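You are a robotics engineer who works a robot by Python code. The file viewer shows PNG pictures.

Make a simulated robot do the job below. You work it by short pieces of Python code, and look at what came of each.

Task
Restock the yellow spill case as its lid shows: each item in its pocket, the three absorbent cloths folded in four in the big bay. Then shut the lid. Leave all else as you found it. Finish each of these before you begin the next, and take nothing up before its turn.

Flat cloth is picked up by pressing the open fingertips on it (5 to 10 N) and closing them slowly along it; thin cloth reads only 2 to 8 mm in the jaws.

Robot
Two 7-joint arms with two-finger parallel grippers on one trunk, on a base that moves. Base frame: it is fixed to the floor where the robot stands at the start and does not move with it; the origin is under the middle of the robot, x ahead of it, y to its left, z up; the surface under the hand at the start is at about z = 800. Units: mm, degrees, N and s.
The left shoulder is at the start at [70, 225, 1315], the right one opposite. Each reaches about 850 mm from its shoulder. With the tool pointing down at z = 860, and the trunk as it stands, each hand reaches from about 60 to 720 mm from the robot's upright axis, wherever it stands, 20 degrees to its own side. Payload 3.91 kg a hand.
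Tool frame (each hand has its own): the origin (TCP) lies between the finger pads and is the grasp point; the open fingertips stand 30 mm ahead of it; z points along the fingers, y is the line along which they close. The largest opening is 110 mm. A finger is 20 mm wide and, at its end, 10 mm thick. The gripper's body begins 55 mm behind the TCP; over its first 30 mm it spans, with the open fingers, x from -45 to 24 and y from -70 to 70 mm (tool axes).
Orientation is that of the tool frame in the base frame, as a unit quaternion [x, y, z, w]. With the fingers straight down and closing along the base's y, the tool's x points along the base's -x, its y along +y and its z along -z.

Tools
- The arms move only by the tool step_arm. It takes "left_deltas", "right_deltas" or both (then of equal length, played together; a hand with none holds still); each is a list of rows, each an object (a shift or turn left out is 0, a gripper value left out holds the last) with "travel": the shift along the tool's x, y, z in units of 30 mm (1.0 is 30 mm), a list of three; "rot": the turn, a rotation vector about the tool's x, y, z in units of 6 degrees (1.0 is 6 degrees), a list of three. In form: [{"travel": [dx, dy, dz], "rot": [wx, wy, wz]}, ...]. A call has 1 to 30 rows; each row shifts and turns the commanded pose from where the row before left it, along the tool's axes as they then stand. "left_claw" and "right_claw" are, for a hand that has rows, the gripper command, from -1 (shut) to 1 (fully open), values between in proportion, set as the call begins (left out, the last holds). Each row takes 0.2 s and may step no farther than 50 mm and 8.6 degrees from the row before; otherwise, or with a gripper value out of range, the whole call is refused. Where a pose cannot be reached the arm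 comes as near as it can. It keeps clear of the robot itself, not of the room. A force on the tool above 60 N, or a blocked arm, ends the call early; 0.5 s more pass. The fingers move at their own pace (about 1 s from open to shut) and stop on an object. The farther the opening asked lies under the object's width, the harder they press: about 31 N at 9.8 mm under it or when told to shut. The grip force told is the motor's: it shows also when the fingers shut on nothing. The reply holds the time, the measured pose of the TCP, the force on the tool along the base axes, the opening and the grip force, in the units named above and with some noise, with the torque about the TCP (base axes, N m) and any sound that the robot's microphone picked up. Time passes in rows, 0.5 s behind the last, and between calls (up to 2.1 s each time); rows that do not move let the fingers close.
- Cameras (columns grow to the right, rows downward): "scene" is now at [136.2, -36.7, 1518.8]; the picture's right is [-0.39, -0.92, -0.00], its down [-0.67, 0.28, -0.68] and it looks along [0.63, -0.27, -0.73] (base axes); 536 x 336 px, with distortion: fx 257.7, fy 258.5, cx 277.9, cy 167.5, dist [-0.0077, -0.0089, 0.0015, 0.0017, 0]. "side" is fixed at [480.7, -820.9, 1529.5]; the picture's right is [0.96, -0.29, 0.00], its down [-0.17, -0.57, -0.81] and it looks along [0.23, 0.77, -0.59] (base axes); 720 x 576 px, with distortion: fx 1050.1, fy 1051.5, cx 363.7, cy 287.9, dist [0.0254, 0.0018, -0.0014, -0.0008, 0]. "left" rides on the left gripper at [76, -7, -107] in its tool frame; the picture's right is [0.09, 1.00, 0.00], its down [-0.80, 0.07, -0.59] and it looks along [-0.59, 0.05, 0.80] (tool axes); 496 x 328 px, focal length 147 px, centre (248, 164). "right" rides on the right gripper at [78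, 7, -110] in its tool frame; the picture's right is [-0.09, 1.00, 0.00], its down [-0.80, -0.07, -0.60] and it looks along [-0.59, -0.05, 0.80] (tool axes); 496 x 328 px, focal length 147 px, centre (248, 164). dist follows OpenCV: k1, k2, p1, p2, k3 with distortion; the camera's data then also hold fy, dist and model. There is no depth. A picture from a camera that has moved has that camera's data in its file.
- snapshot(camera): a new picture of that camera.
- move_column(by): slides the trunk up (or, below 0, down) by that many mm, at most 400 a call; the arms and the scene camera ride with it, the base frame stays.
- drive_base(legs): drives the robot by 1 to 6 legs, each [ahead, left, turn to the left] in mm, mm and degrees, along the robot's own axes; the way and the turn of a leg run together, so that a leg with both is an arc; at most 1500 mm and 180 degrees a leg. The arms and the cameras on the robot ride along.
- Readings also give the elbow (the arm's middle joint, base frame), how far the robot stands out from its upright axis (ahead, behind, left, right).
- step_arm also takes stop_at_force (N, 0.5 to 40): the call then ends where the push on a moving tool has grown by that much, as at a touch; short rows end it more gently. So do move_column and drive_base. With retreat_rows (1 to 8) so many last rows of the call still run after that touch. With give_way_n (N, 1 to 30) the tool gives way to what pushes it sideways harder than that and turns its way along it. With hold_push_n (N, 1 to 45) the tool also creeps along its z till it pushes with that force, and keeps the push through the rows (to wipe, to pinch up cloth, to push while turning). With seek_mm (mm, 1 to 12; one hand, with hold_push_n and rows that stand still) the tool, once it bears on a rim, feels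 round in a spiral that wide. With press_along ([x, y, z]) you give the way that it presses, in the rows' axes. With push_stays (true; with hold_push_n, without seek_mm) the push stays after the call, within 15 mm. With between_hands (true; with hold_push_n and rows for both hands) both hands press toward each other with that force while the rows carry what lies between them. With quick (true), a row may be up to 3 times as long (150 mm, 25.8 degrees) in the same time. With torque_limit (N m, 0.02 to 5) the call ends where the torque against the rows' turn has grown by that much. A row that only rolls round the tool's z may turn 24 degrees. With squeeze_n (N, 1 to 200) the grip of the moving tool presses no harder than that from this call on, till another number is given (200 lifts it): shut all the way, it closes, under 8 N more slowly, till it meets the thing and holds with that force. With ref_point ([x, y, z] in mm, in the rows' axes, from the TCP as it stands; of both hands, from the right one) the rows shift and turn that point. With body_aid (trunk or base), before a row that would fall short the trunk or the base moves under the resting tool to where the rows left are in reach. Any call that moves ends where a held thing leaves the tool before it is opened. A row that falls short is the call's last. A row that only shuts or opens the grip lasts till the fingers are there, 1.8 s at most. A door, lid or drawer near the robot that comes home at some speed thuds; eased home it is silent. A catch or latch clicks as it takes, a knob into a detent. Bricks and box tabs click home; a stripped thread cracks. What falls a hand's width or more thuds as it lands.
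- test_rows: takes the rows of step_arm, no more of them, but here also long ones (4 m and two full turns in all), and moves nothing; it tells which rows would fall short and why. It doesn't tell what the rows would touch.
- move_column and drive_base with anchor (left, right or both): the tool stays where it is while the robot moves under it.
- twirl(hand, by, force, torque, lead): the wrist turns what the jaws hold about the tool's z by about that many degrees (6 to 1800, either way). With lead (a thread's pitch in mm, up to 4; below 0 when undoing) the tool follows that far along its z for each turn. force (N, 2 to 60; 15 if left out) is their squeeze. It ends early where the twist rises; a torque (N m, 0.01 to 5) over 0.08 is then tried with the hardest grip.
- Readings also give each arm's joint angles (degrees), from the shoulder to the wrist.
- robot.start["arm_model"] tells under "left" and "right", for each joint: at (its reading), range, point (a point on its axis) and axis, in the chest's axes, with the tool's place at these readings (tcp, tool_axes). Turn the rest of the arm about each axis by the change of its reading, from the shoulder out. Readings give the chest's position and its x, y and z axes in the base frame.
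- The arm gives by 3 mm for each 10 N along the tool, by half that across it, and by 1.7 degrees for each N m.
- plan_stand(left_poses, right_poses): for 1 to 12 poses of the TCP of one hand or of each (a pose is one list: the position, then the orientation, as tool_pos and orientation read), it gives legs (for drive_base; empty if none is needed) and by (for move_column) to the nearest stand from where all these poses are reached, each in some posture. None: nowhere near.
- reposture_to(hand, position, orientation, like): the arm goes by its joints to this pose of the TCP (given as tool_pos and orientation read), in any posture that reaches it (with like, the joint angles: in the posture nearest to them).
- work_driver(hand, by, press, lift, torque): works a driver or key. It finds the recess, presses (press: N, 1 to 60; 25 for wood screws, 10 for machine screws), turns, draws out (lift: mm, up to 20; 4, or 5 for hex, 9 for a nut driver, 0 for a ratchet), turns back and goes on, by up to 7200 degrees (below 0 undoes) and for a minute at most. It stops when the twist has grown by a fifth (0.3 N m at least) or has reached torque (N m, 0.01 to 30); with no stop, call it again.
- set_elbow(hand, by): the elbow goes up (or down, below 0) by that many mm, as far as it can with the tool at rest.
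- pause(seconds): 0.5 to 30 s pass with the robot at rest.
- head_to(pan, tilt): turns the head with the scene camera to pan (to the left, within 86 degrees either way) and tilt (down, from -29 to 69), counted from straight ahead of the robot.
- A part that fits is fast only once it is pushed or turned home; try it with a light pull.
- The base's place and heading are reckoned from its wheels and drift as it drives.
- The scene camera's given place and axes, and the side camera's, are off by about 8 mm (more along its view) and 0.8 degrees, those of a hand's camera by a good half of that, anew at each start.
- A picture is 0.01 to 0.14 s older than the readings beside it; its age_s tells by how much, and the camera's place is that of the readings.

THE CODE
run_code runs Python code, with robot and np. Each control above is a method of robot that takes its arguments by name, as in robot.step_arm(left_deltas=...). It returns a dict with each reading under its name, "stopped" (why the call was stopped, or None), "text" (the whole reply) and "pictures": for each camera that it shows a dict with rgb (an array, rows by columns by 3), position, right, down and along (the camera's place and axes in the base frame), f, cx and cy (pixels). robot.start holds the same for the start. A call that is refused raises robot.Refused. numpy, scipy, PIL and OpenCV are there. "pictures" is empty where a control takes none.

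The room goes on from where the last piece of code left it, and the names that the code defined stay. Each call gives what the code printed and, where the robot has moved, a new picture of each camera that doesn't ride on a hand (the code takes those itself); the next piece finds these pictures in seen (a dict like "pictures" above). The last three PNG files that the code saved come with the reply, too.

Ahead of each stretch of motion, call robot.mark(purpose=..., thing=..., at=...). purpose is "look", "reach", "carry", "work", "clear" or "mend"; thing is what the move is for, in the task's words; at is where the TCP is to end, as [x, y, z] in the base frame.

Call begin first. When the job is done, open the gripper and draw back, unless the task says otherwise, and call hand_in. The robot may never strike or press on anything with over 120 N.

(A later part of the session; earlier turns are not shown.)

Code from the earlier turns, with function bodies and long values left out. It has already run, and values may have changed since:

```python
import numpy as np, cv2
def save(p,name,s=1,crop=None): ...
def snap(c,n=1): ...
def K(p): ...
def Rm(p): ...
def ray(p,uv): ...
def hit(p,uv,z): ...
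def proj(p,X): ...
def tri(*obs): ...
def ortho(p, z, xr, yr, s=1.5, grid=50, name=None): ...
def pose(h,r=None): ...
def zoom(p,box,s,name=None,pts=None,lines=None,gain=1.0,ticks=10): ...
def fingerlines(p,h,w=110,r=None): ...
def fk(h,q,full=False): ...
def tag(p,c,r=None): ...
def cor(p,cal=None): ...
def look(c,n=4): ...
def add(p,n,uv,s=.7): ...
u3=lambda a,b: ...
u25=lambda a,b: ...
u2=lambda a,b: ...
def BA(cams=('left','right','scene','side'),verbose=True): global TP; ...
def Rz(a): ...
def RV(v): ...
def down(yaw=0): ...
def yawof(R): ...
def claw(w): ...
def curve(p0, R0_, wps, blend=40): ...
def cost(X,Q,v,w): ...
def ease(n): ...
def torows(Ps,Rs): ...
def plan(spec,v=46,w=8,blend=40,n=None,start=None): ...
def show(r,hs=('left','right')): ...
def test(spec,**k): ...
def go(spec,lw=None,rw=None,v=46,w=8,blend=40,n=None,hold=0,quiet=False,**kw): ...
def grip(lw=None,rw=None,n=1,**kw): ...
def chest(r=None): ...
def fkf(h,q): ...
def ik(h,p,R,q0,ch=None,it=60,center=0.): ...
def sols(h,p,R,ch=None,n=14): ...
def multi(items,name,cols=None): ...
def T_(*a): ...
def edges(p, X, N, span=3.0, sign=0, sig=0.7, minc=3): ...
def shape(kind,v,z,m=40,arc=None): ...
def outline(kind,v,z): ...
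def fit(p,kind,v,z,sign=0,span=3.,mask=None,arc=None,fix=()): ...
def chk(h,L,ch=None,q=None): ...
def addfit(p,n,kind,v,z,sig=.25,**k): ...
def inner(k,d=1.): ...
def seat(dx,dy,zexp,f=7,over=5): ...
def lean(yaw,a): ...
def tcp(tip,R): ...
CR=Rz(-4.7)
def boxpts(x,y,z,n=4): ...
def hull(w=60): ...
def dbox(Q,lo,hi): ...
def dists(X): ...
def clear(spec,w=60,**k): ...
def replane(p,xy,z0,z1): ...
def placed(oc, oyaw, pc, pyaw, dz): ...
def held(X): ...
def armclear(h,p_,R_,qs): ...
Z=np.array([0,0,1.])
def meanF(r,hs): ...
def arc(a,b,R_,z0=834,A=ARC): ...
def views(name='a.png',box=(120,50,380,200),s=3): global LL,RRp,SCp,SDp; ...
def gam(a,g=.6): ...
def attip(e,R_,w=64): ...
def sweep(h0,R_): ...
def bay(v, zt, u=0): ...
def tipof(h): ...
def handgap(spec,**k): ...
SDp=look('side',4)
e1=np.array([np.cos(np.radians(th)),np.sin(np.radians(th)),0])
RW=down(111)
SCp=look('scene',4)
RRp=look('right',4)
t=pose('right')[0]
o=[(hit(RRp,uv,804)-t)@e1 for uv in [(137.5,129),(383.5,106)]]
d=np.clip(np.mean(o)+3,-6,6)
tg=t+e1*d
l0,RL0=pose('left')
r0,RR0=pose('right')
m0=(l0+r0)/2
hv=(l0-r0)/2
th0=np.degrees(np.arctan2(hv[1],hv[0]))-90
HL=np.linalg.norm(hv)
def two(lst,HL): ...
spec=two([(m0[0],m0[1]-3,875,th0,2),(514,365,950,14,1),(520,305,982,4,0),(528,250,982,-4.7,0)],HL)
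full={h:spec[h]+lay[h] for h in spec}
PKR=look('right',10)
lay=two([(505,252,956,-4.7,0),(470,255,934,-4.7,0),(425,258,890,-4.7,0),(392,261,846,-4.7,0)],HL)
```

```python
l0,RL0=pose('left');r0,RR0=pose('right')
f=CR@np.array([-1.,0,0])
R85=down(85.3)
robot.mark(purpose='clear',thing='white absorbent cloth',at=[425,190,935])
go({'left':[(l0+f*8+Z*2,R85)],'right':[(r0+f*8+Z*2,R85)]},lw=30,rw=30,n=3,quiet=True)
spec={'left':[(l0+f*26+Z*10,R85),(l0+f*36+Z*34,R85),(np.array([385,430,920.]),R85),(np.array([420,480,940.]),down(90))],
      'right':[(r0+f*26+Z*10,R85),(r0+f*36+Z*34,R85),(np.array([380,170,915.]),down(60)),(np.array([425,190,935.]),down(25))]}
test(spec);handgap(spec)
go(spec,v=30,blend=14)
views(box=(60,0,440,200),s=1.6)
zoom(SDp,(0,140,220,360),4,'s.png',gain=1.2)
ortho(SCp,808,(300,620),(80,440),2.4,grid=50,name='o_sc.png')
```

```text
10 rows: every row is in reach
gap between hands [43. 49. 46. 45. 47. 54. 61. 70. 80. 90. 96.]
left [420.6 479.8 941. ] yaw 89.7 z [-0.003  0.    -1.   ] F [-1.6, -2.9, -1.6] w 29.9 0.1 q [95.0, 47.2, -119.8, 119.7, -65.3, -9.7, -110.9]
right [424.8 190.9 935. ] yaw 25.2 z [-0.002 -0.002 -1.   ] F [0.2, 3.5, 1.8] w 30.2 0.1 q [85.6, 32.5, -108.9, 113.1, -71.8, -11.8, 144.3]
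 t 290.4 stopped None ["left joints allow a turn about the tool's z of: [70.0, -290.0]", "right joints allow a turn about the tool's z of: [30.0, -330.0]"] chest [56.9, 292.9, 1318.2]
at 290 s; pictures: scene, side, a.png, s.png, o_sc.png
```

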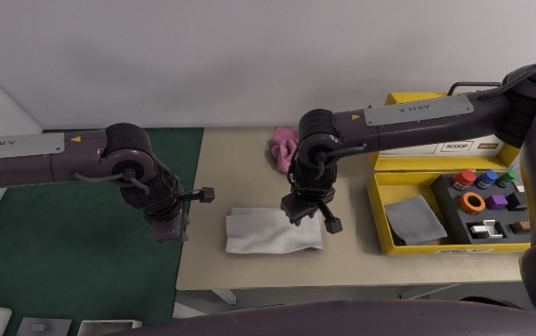

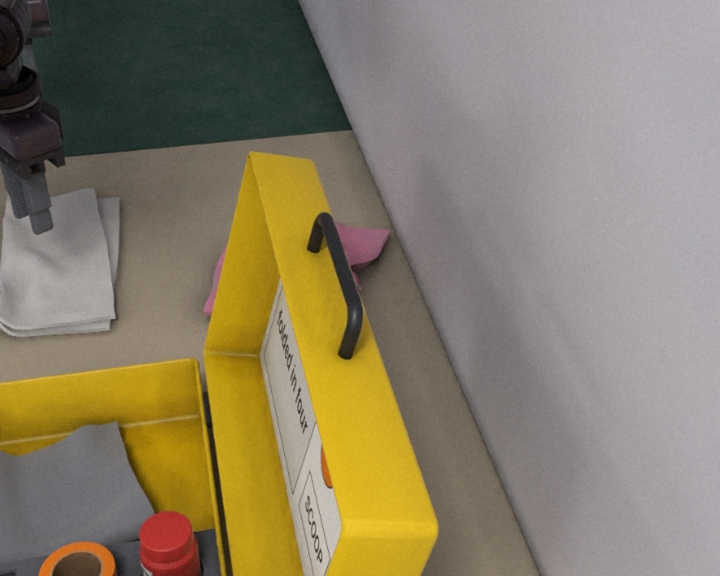

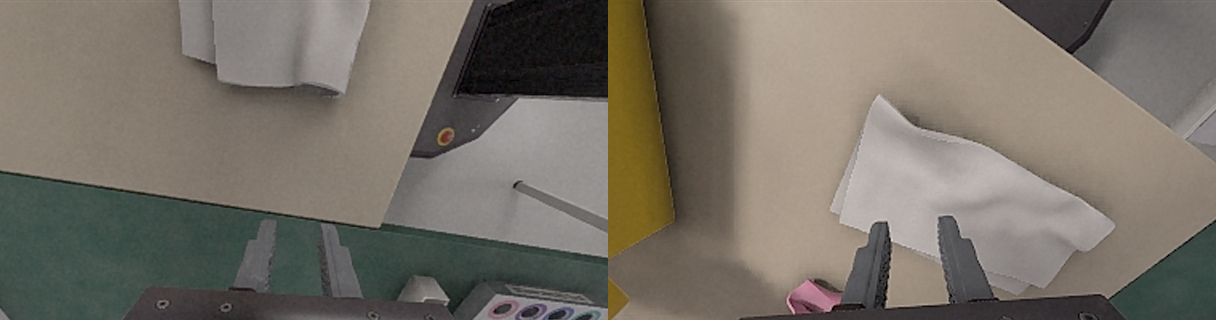

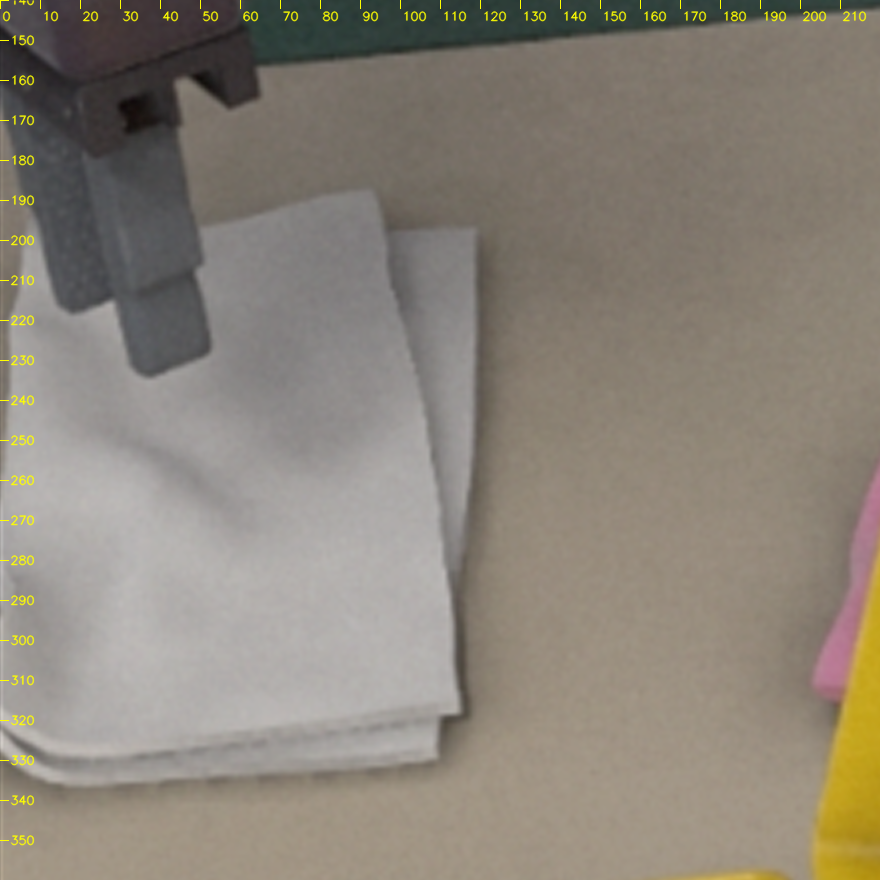

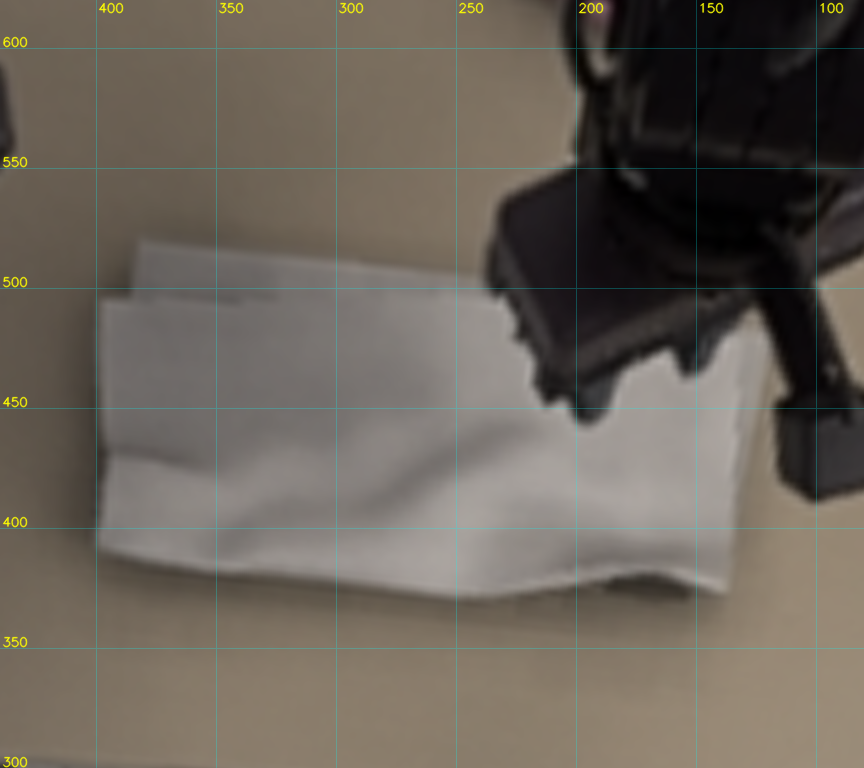

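```python
LL=look('left',10);RRp=look('right',10)
zoom(LL,(160,0,305,80),7,'l.png',gain=1.3)
zoom(RRp,(185,45,390,195),5,'r.png',gain=1.0)
ortho(RRp,808,(340,560),(100,420),3,grid=20,name='o_sc.png')
```

```text
at 290 s; pictures: l.png, r.png, o_sc.png
```

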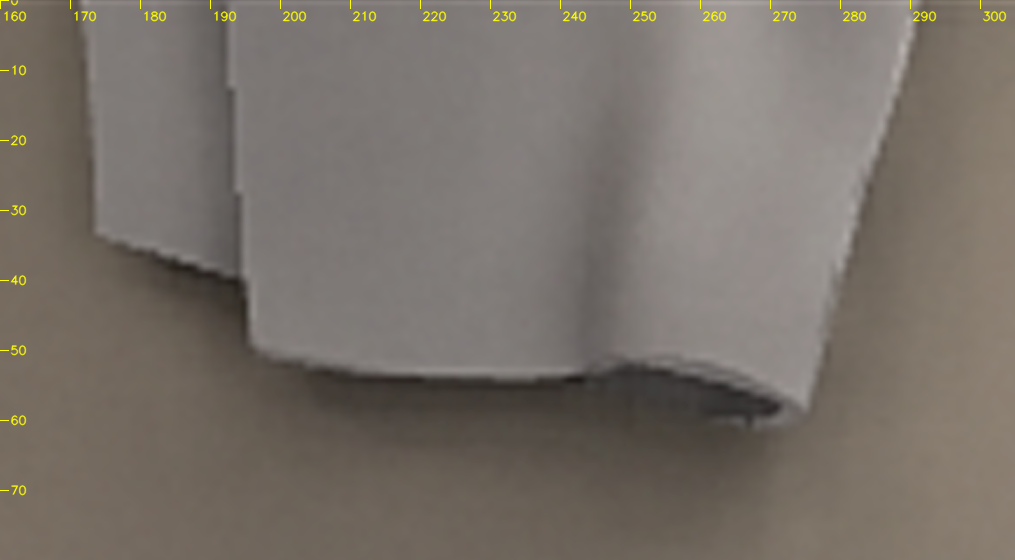

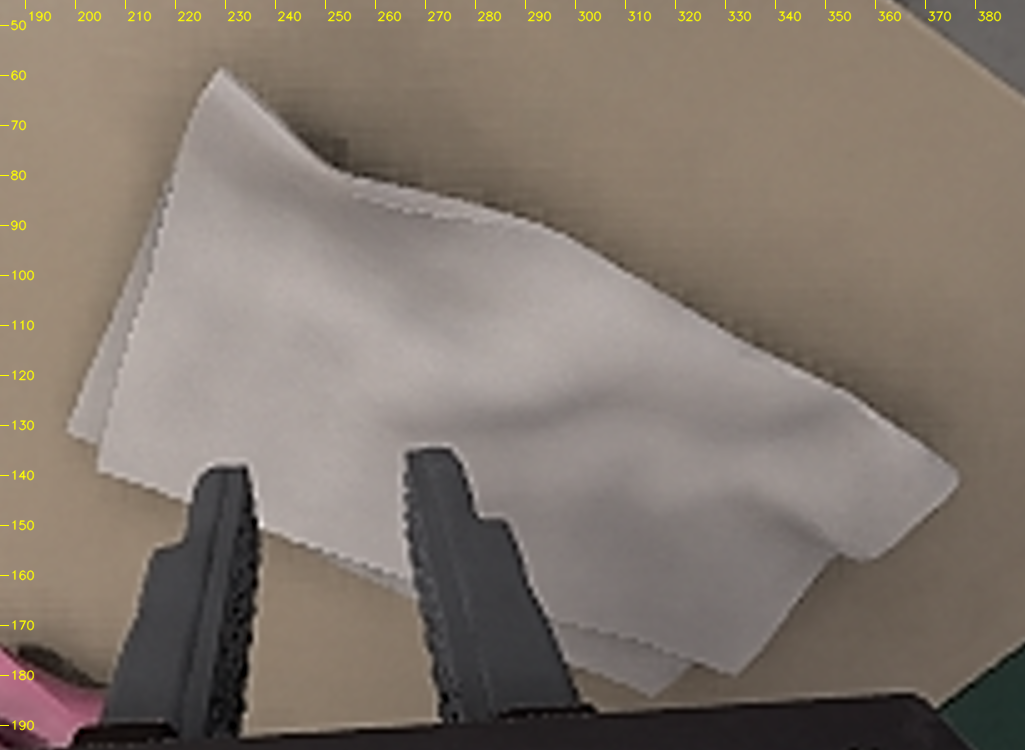

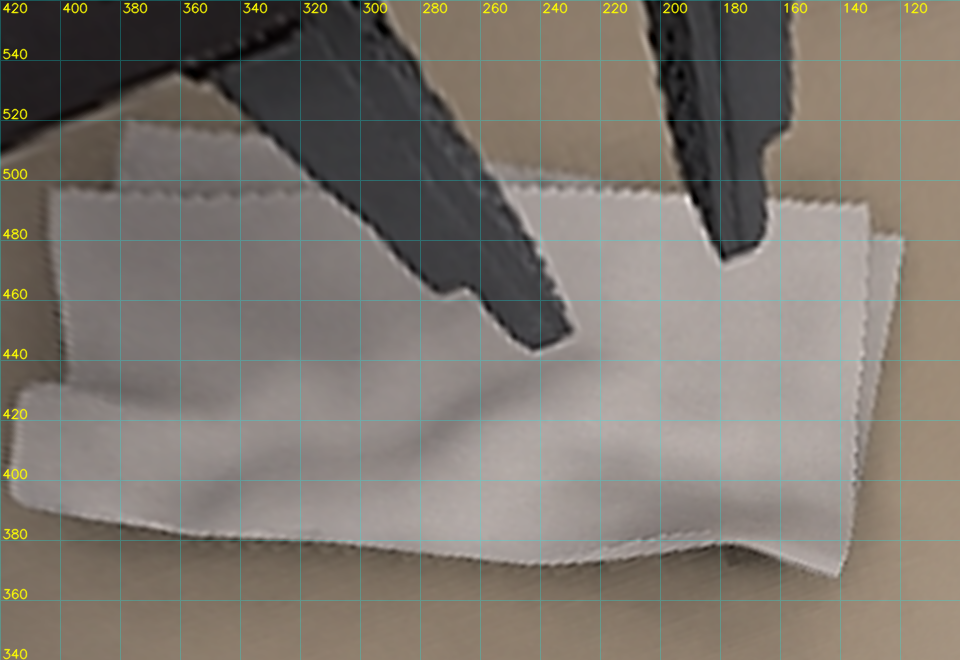

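```python
cLR=T_((SDp,(109.5,329.5)),(RRp,(198.3,131)))
cUR=T_((SDp,(114.5,318)),(RRp,(204.5,139)))
cUL=T_((LL,(196,50)),(RRp,(332.5,180)),(SDp,(93,187.5)))
cLL=T_((LL,(173.5,33.5)),(RRp,(316,184)),(SDp,(118.5,197)))
print(hit(LL,(194,40),803),hit(LL,(220,54),806),hit(LL,(240,54),806))
print(T_((LL,(275,58)),(RRp,(376.5,141))))
```

```text
[482.5 116.7 800.2] 1.3
[490.4 129.9 805.3] 1.8
[491.8 396.4 815. ] 1.4
[521.1 381.7 804.4] 1.6
[498.13657786 386.31015003 803.        ] [463.78569692 398.42690034 806.        ] [436.41803668 396.17375108 806.        ]
[390.7 396.5 824.9] 0.2
[390.7 396.5 824.9]
at 290 s; pictures: none, as the robot has not moved
```

```python
RB=down(-4.7)
pm=np.array([439.,270.5,0])
spec={'right':[(pm+np.array([0,-15,885]),down(0)),(pm+Z*860,RB),(pm+Z*840,RB)]}
test(spec)
car={'right':spec['right']+[(pm+Z*900,RB),(pm+np.array([0,-40,985]),RB),(bay(-150,955),RB),(bay(-30,952),RB),(bay(30,925),RB),(bay(90,895),RB),(bay(135,855),RB)]}
test(car);clear(car,w=44)
SCp=look('scene',8);SDp=look('side',6)
ortho(SCp,825,(300,580),(-260,20),3,grid=20,name='o_sc.png')
zoom(SDp,(0,350,260,576),3.5,'s.png',gain=1.2)
```

```text
6 rows: every row is in reach
18 rows: right hand would fall short: row 7 (row 7: joint 5, 7 at its end (1 is at the shoulder); short by 12.0 mm and 0.0 degrees; another posture of the arm reaches the last pose; with body_aid the robot looks for a place from which the rows are in reach)
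right 18 rows; clearance {'lid': (90, 'body', 18), 'case': (-20, 'finger', 18), 'wall': (311, 'wrist', 18), 'bottles': (25, 'body', 18)}
at 290 s; pictures: scene, side, o_sc.png, s.png
```

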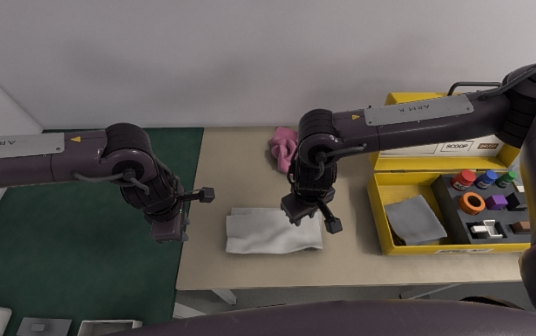

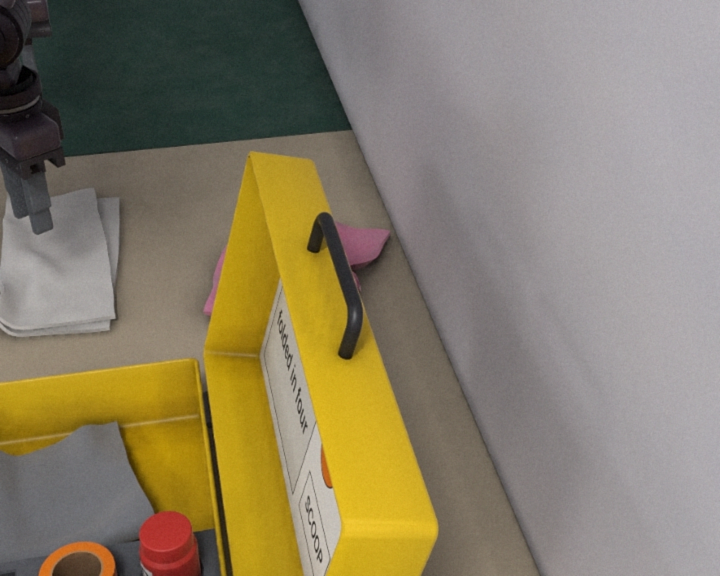

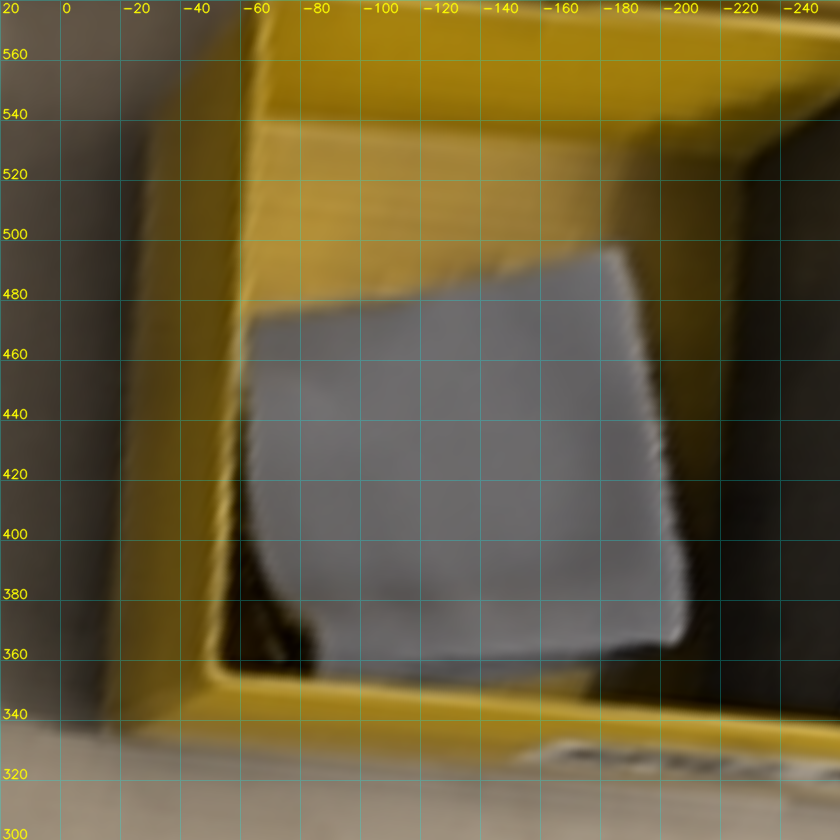

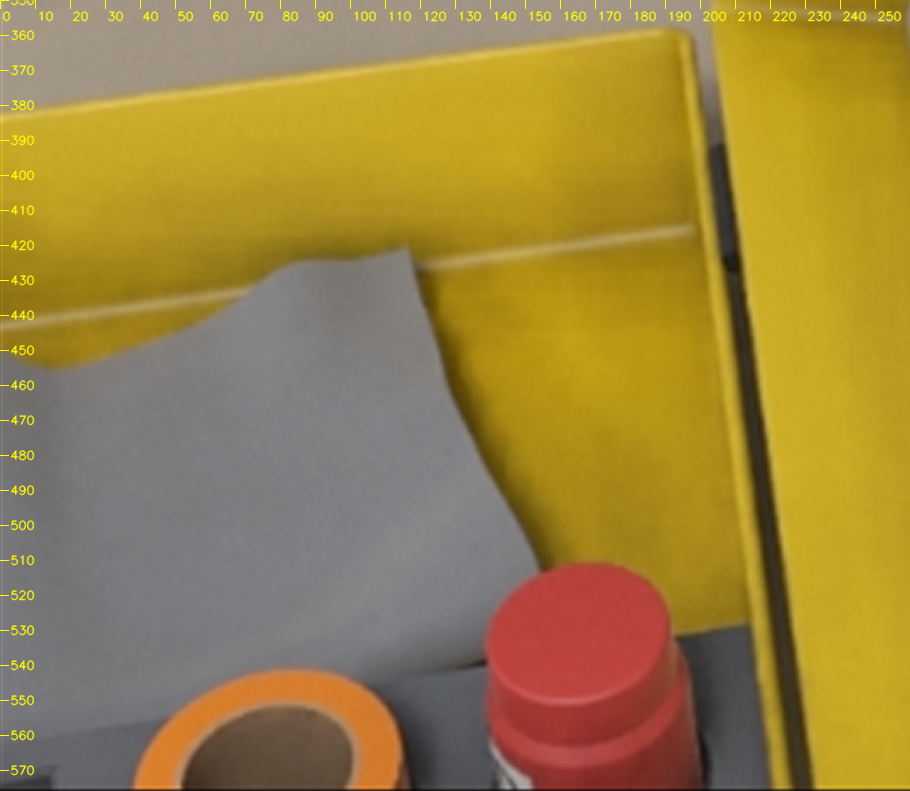

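```python
robot.mark(purpose='reach',thing='white absorbent cloth',at=list(pm+Z*840))
go(spec,rw=52,v=30,blend=18)
RRp=look('right',4)
zoom(RRp,(80,40,420,200),3,'r.png',gain=1.0,ticks=20)
robot.mark(purpose='work',thing='white absorbent cloth',at=list(pm+Z*838))
grip(rw=52,n=3,hold_push_n=8,push_stays=True)
grip(rw=0,n=7,hold_push_n=8,squeeze_n=30)
views(box=(100,40,400,200),s=2)
zoom(SDp,(0,140,220,360),4,'s.png',gain=1.2)
```

```text
right [439.7 270.9 840.4] yaw -5.0 z [ 0.002 -0.    -1.   ] F [0.8, 0.3, 1.3] w 52.2 0.1 q [71.9, 14.8, -109.3, 89.5, -65.7, -17.6, 169.1]
 t 292.0 stopped None ["right joints allow a turn about the tool's z of: [10.0, -360.0]"] chest [57.0, 293.5, 1318.8]
right [439.6 270.9 837.3] yaw -5.0 z [ 0.004 -0.    -1.   ] F [1.2, -0.2, 7.0] w 52.2 0.0 q [71.5, 14.7, -109.4, 89.1, -65.3, -17.9, 168.6]
 t 292.9 stopped None ["right joints allow a turn about the tool's z of: [10.0, -360.0]"] chest [56.7, 293.6, 1318.9]
right [440.1 271.4 837.1] yaw -4.8 z [ 0.008  0.002 -1.   ] F [1.3, 1.6, 7.6] w 8.1 29.8 q [71.4, 14.8, -109.3, 89.1, -65.1, -18.1, 168.4]
 t 296.0 stopped None ["right joints allow a turn about the tool's z of: [10.0, -360.0]"] chest [56.5, 293.9, 1318.8]
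at 296 s; pictures: scene, side, r.png, a.png, s.png
```

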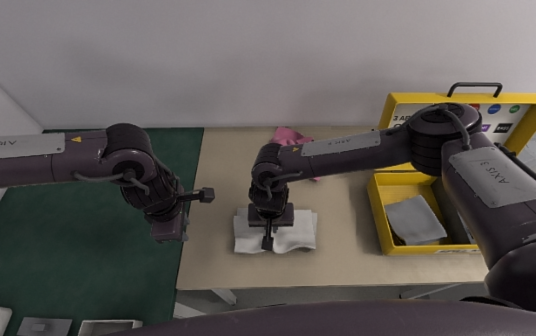

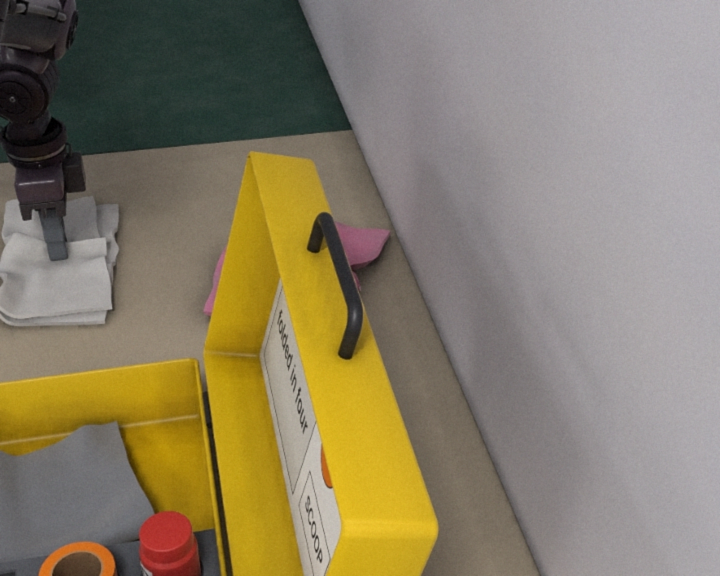

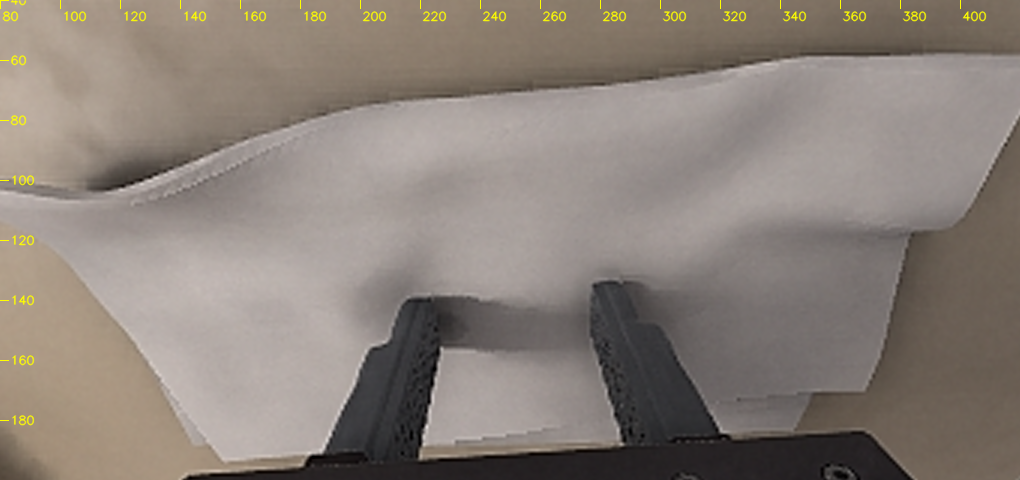

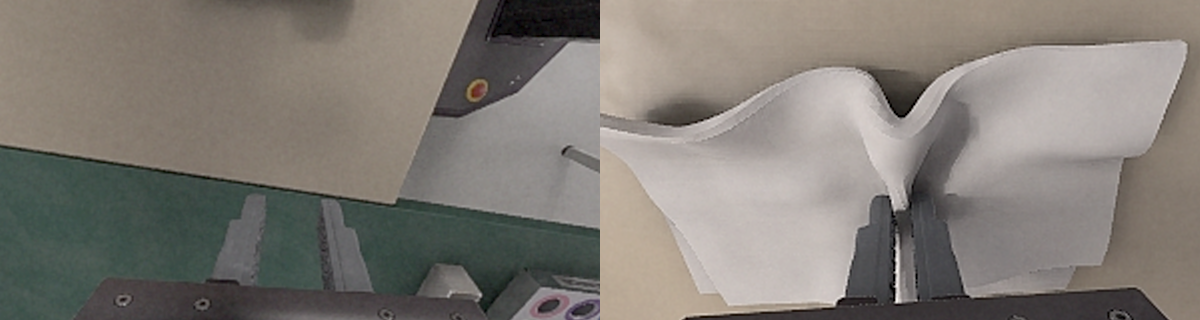

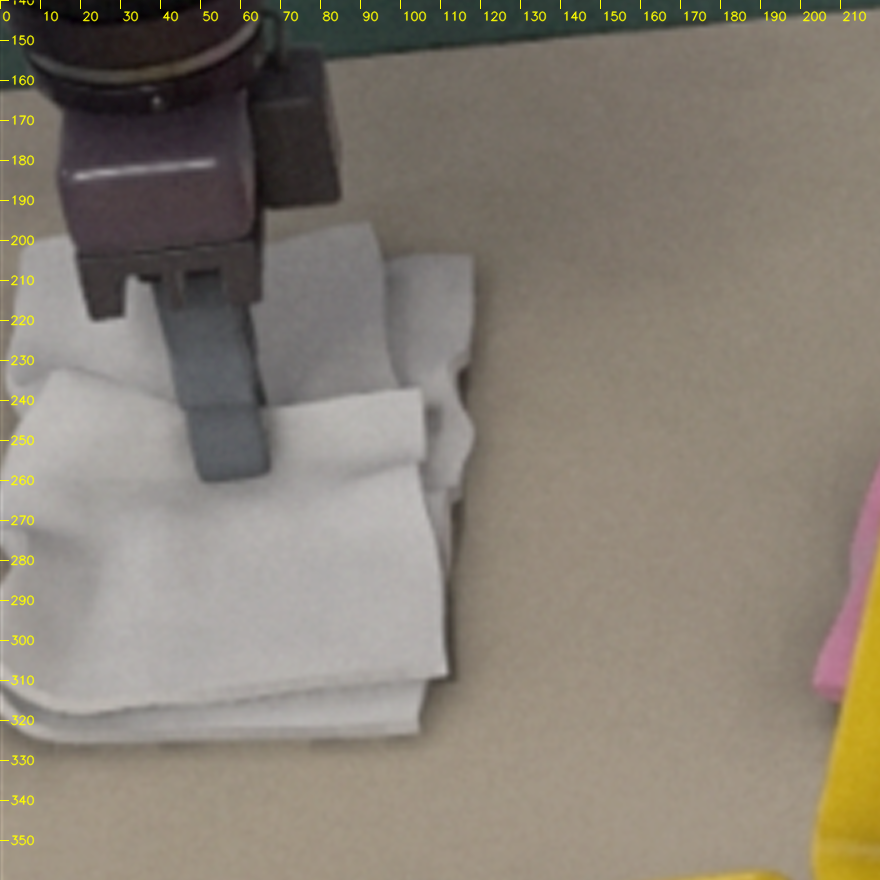

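```python
r0=pose('right')[0]
spec={'right':[(r0+np.array([0,-4,40]),down(0)),(r0+np.array([2,-30,115]),down(4)),(r0+np.array([6,-90,156]),down(2))]}
test(spec)
robot.mark(purpose='carry',thing='white absorbent cloth',at=list(bay(135,855)))
go(spec,v=28,blend=30)
views(box=(100,0,400,200),s=2)
zoom(SDp,(0,140,220,360),4,'s.png',gain=1.2)
```

```text
6 rows: every row is in reach
right [445.7 180.  990.3] yaw 1.7 z [-0.01 -0.   -1.  ] F [1.3, 1.3, -0.8] w 7.8 30.8 q [94.7, 34.8, -108.2, 114.8, -74.3, -2.6, 167.4]
 t 298.1 stopped None ["right joints allow a turn about the tool's z of: [0.0, -350.0]"] chest [56.9, 292.7, 1319.9]
at 299 s; pictures: scene, side, a.png, s.png
```

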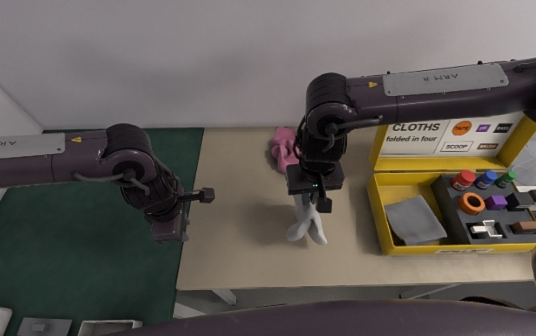

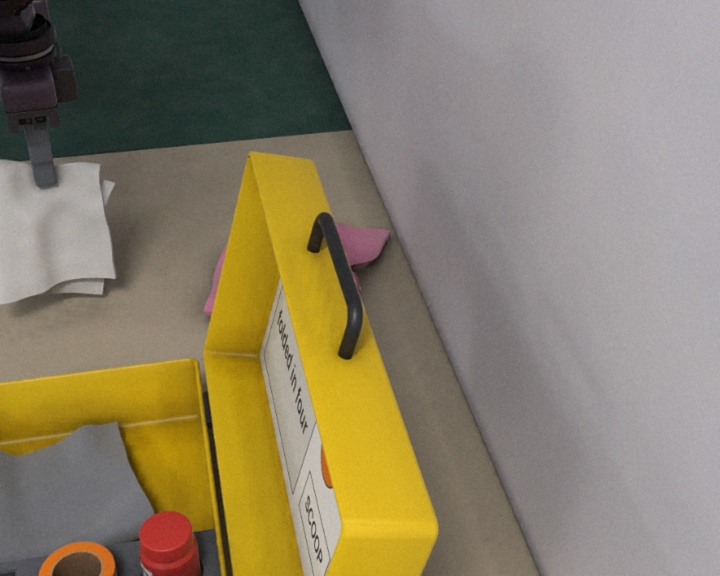

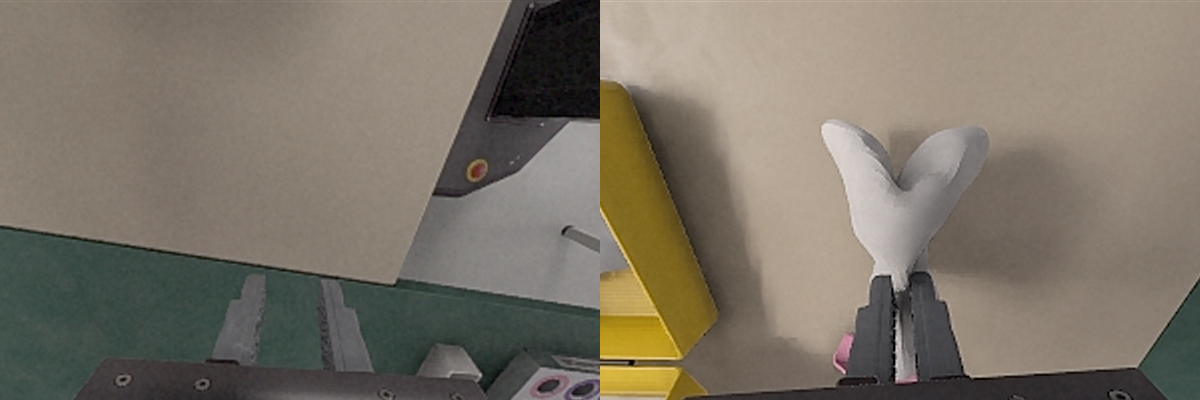

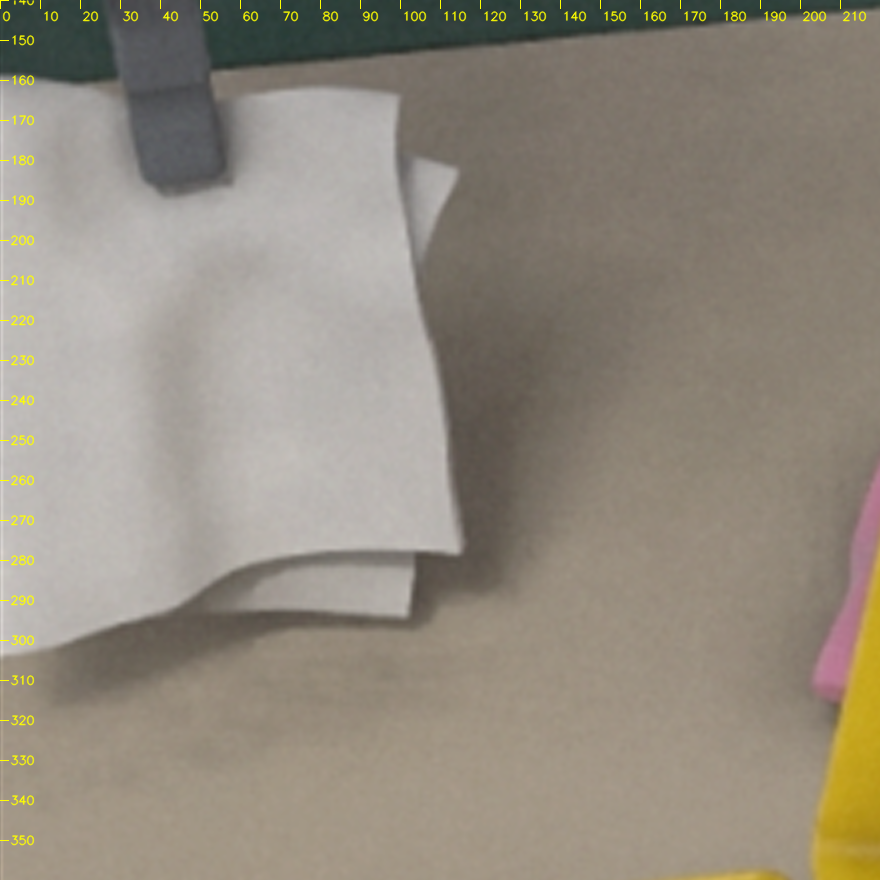

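```python
RB2=down(-8)
spec={'right':[(bay(-130,958,6),down(-2)),(bay(-30,953,6),RB),(bay(30,928,6),RB2),(bay(92,897,6),RB2),(bay(140,854,6),RB2)]}
test(spec);clear(spec,w=10)
go(spec,v=26,blend=30)
views(box=(100,0,400,200),s=2)
zoom(SDp,(0,330,260,576),3.5,'s.png',gain=1.2)
zoom(SCp,(360,160,470,265),8,'c.png',gain=1.2)
```

```text
10 rows: every row is in reach
right 10 rows; clearance {'lid': (80, 'body', 10), 'case': (-21, 'finger', 10), 'wall': (305, 'wrist', 10), 'bottles': (21, 'body', 10)}
right [ 438.5 -173.7  883.4] yaw -8.0 z [ 0.008  0.001 -1.   ] F [2.2, 0.2, 0.8] w 7.8 30.2 q [88.2, 78.5, -121.4, 93.6, -56.2, -2.6, 112.6]
 t 303.2 stopped None ["right joints allow a turn about the tool's z of: [60.0, -290.0]"] chest [56.3, 291.0, 1319.3]
at 303 s; pictures: scene, side, a.png, s.png, c.png
```

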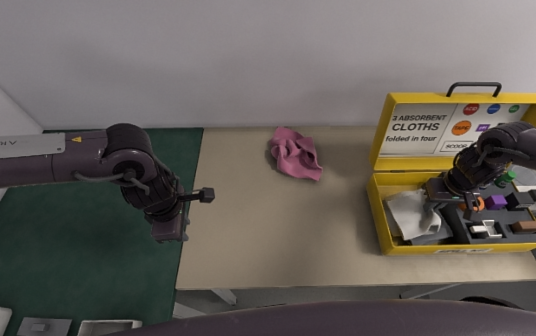

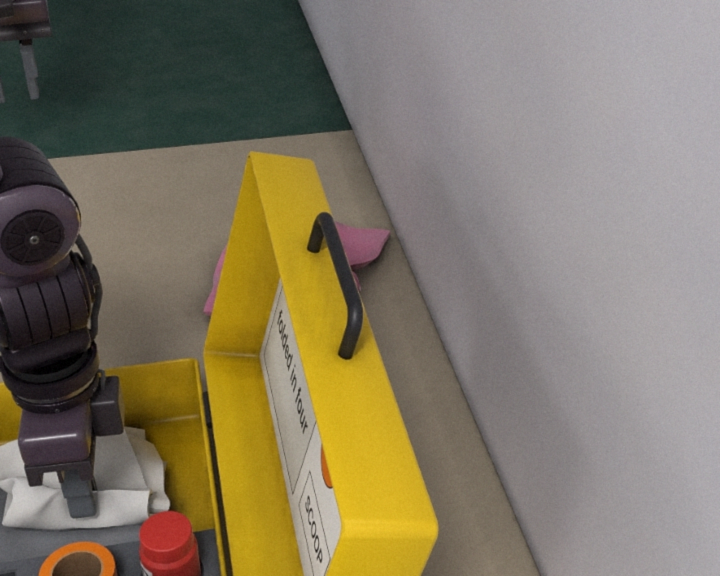

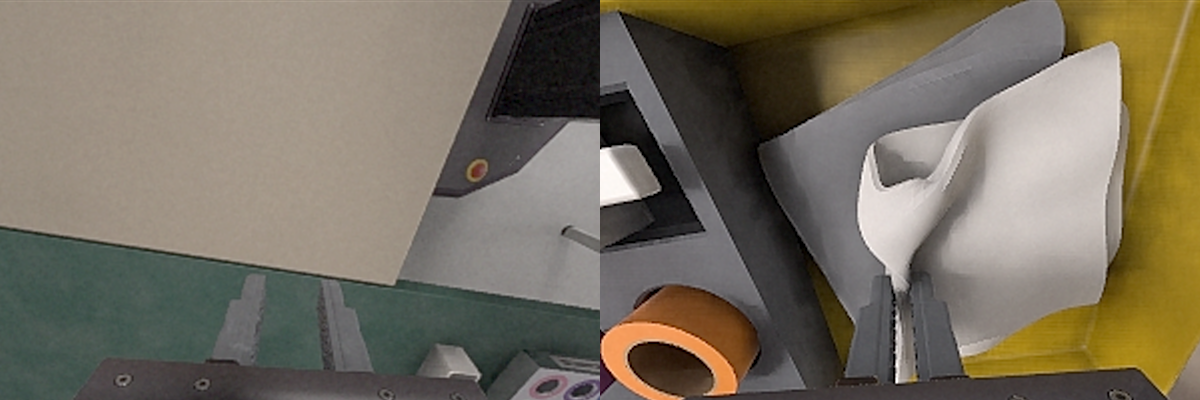

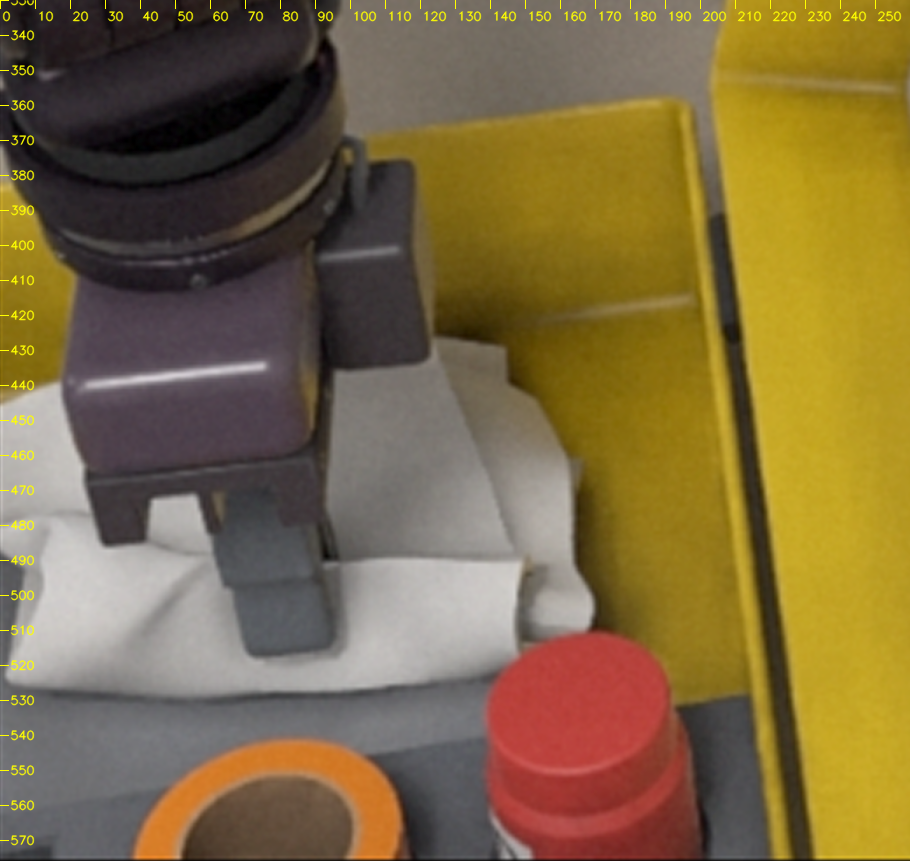

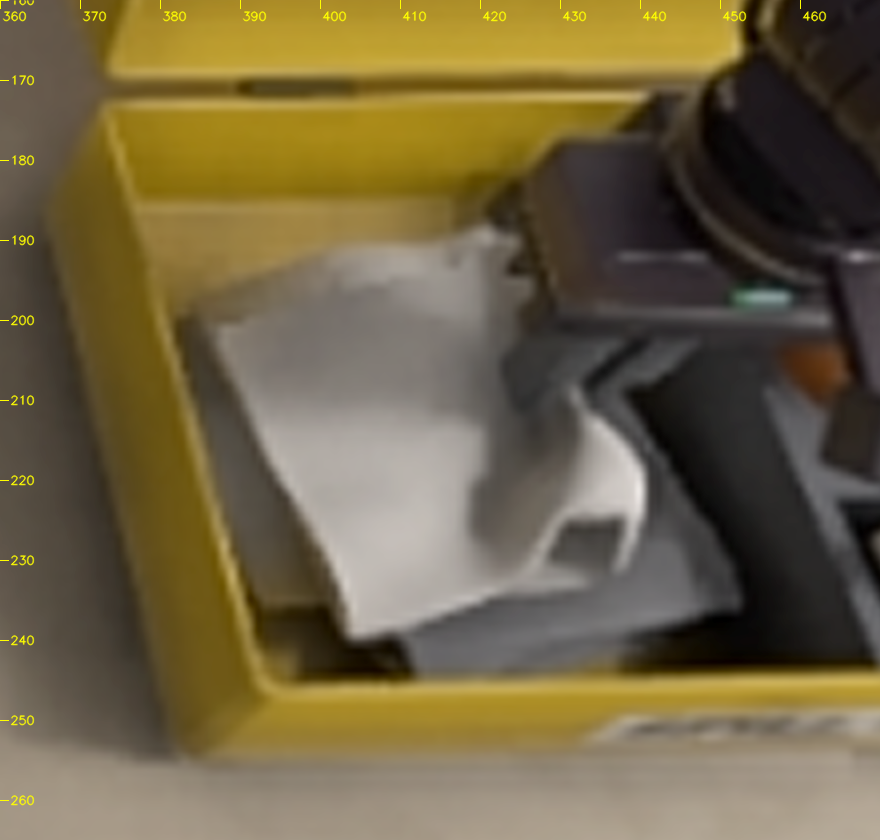

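```python
s1={'right':[(bay(150,853,6),RB2)]}
s2={'right':[(bay(163,862,6),RB2),(bay(177,880,6),RB2),(bay(172,915,6),RB2),(bay(110,975,0),RB2)]}
clear({'right':s1['right']+s2['right']},w=36);test({'right':s1['right']+s2['right']})
robot.mark(purpose='clear',thing='white absorbent cloth',at=list(bay(110,975)))
go(s1,rw=36,n=4,quiet=True)
go(s2,v=20,blend=12)
RRp=look('right',4);SDp=look('side',4);SCp=look('scene',6)
zoom(RRp,(140,30,380,200),4,'a.png',gain=1.0,ticks=20)
zoom(SDp,(0,330,260,576),3.5,'s.png',gain=1.2)
zoom(SCp,(360,160,470,265),8,'c.png',gain=1.2)
```

```text
right 5 rows; clearance {'lid': (78, 'body', 0), 'case': (-22, 'finger', 0), 'wall': (304, 'wrist', 0), 'bottles': (20, 'body', 0)}
5 rows: every row is in reach
right [ 432.3 -143.8 1005.8] yaw -8.0 z [ 0.     0.002 -1.   ] F [-0.1, 1.4, 0.4] w 35.7 0.0 q [99.0, 86.5, -108.4, 107.9, -80.6, -2.4, 119.2]
 t 306.7 stopped None ["right joints allow a turn about the tool's z of: [50.0, -290.0]"] chest [56.2, 291.2, 1319.3]
at 307 s; pictures: scene, side, a.png, s.png, c.png
```

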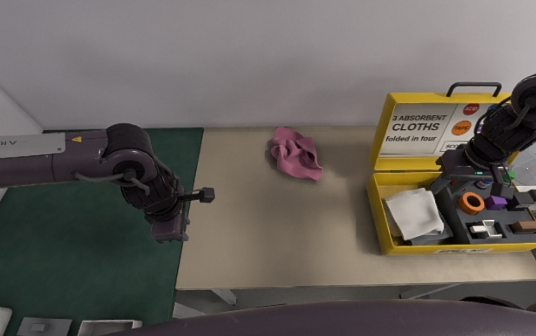

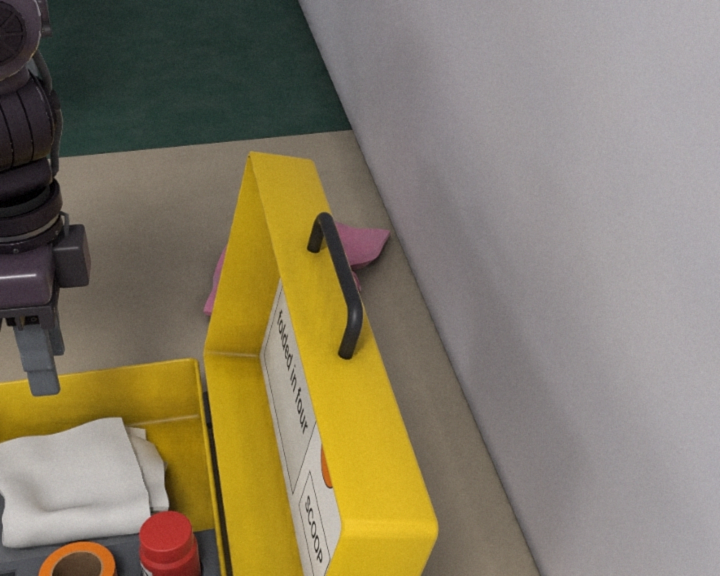

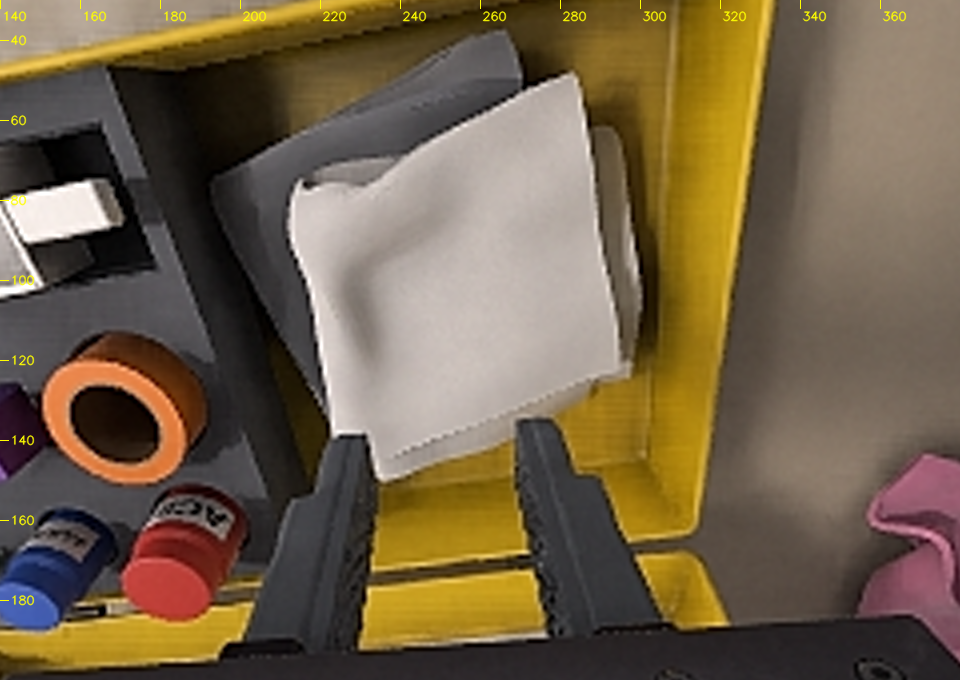

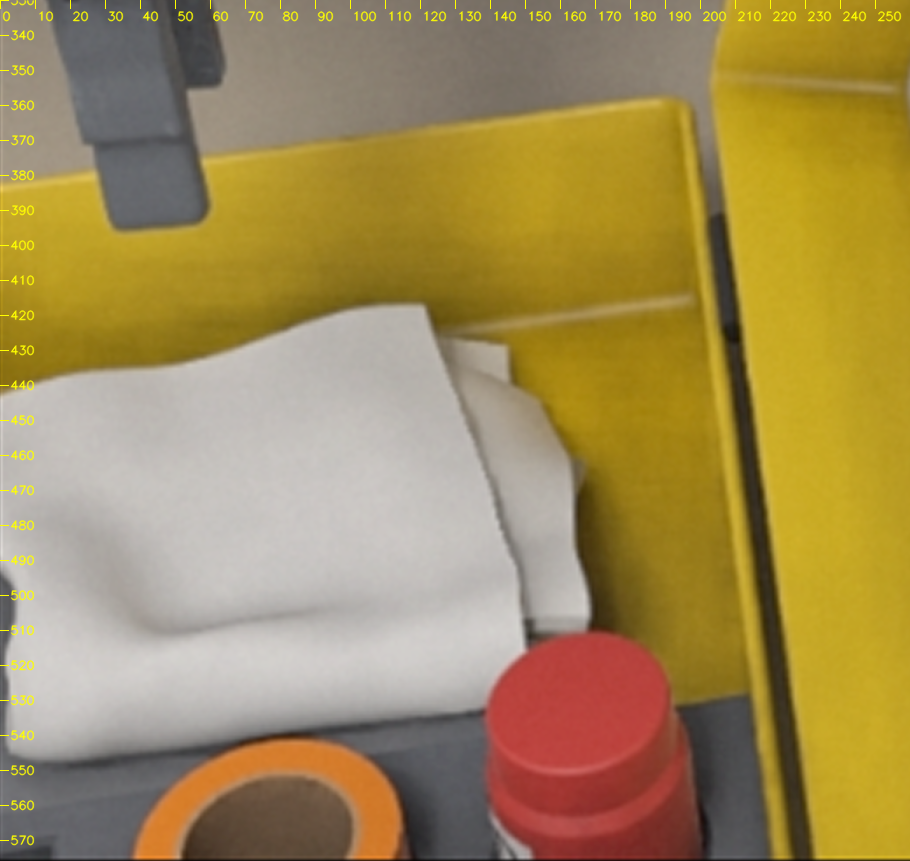

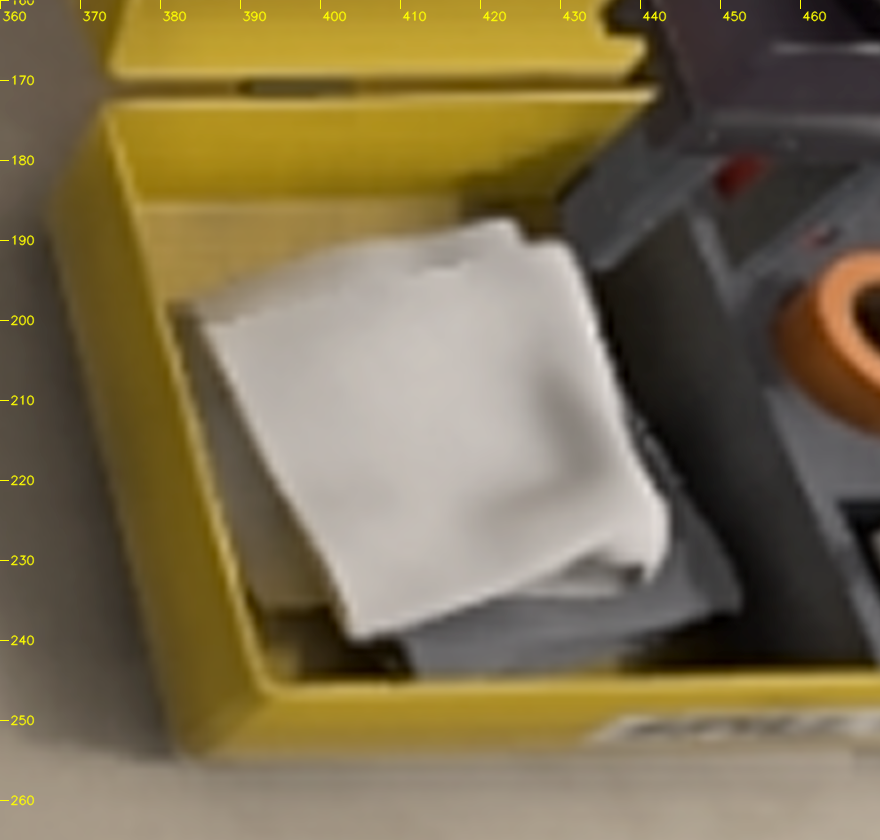

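```python
print('top far-left',T_((RRp,(295,122)),(SDp,(121.5,417)),(SCp,(385.5,201))))
print('top near-left',T_((RRp,(283.5,48)),(SCp,(403.7,239.7))))
print('fold near',T_((RRp,(215,75)),(SCp,(441,232))))
print('fold far',T_((RRp,(235,150)),(SCp,(423,187.5))))
zoom(PKR,(100,72,220,177),8,'a.png',gain=1.0,ticks=10)
SCp=look('scene',12)
zoom(SCp,(260,120,330,187),13,'c.png',gain=1.1)
RRp=look('right',10)
zoom(RRp,(345,130,440,200),9,'r.png',gain=1.1)
```

```text
[479.5 -67.3 838.9] 1.0
top far-left [479.5 -67.3 838.9]
[364.1 -77.6 840.4] 0.1
top near-left [364.1 -77.6 840.4]
[ 372.6 -184.4  844. ] 0.2
fold near [ 372.6 -184.4  844. ]
[ 510.3 -193.3  842.5] 0.1
fold far [ 510.3 -193.3  842.5]
at 307 s; pictures: a.png, c.png, r.png
```

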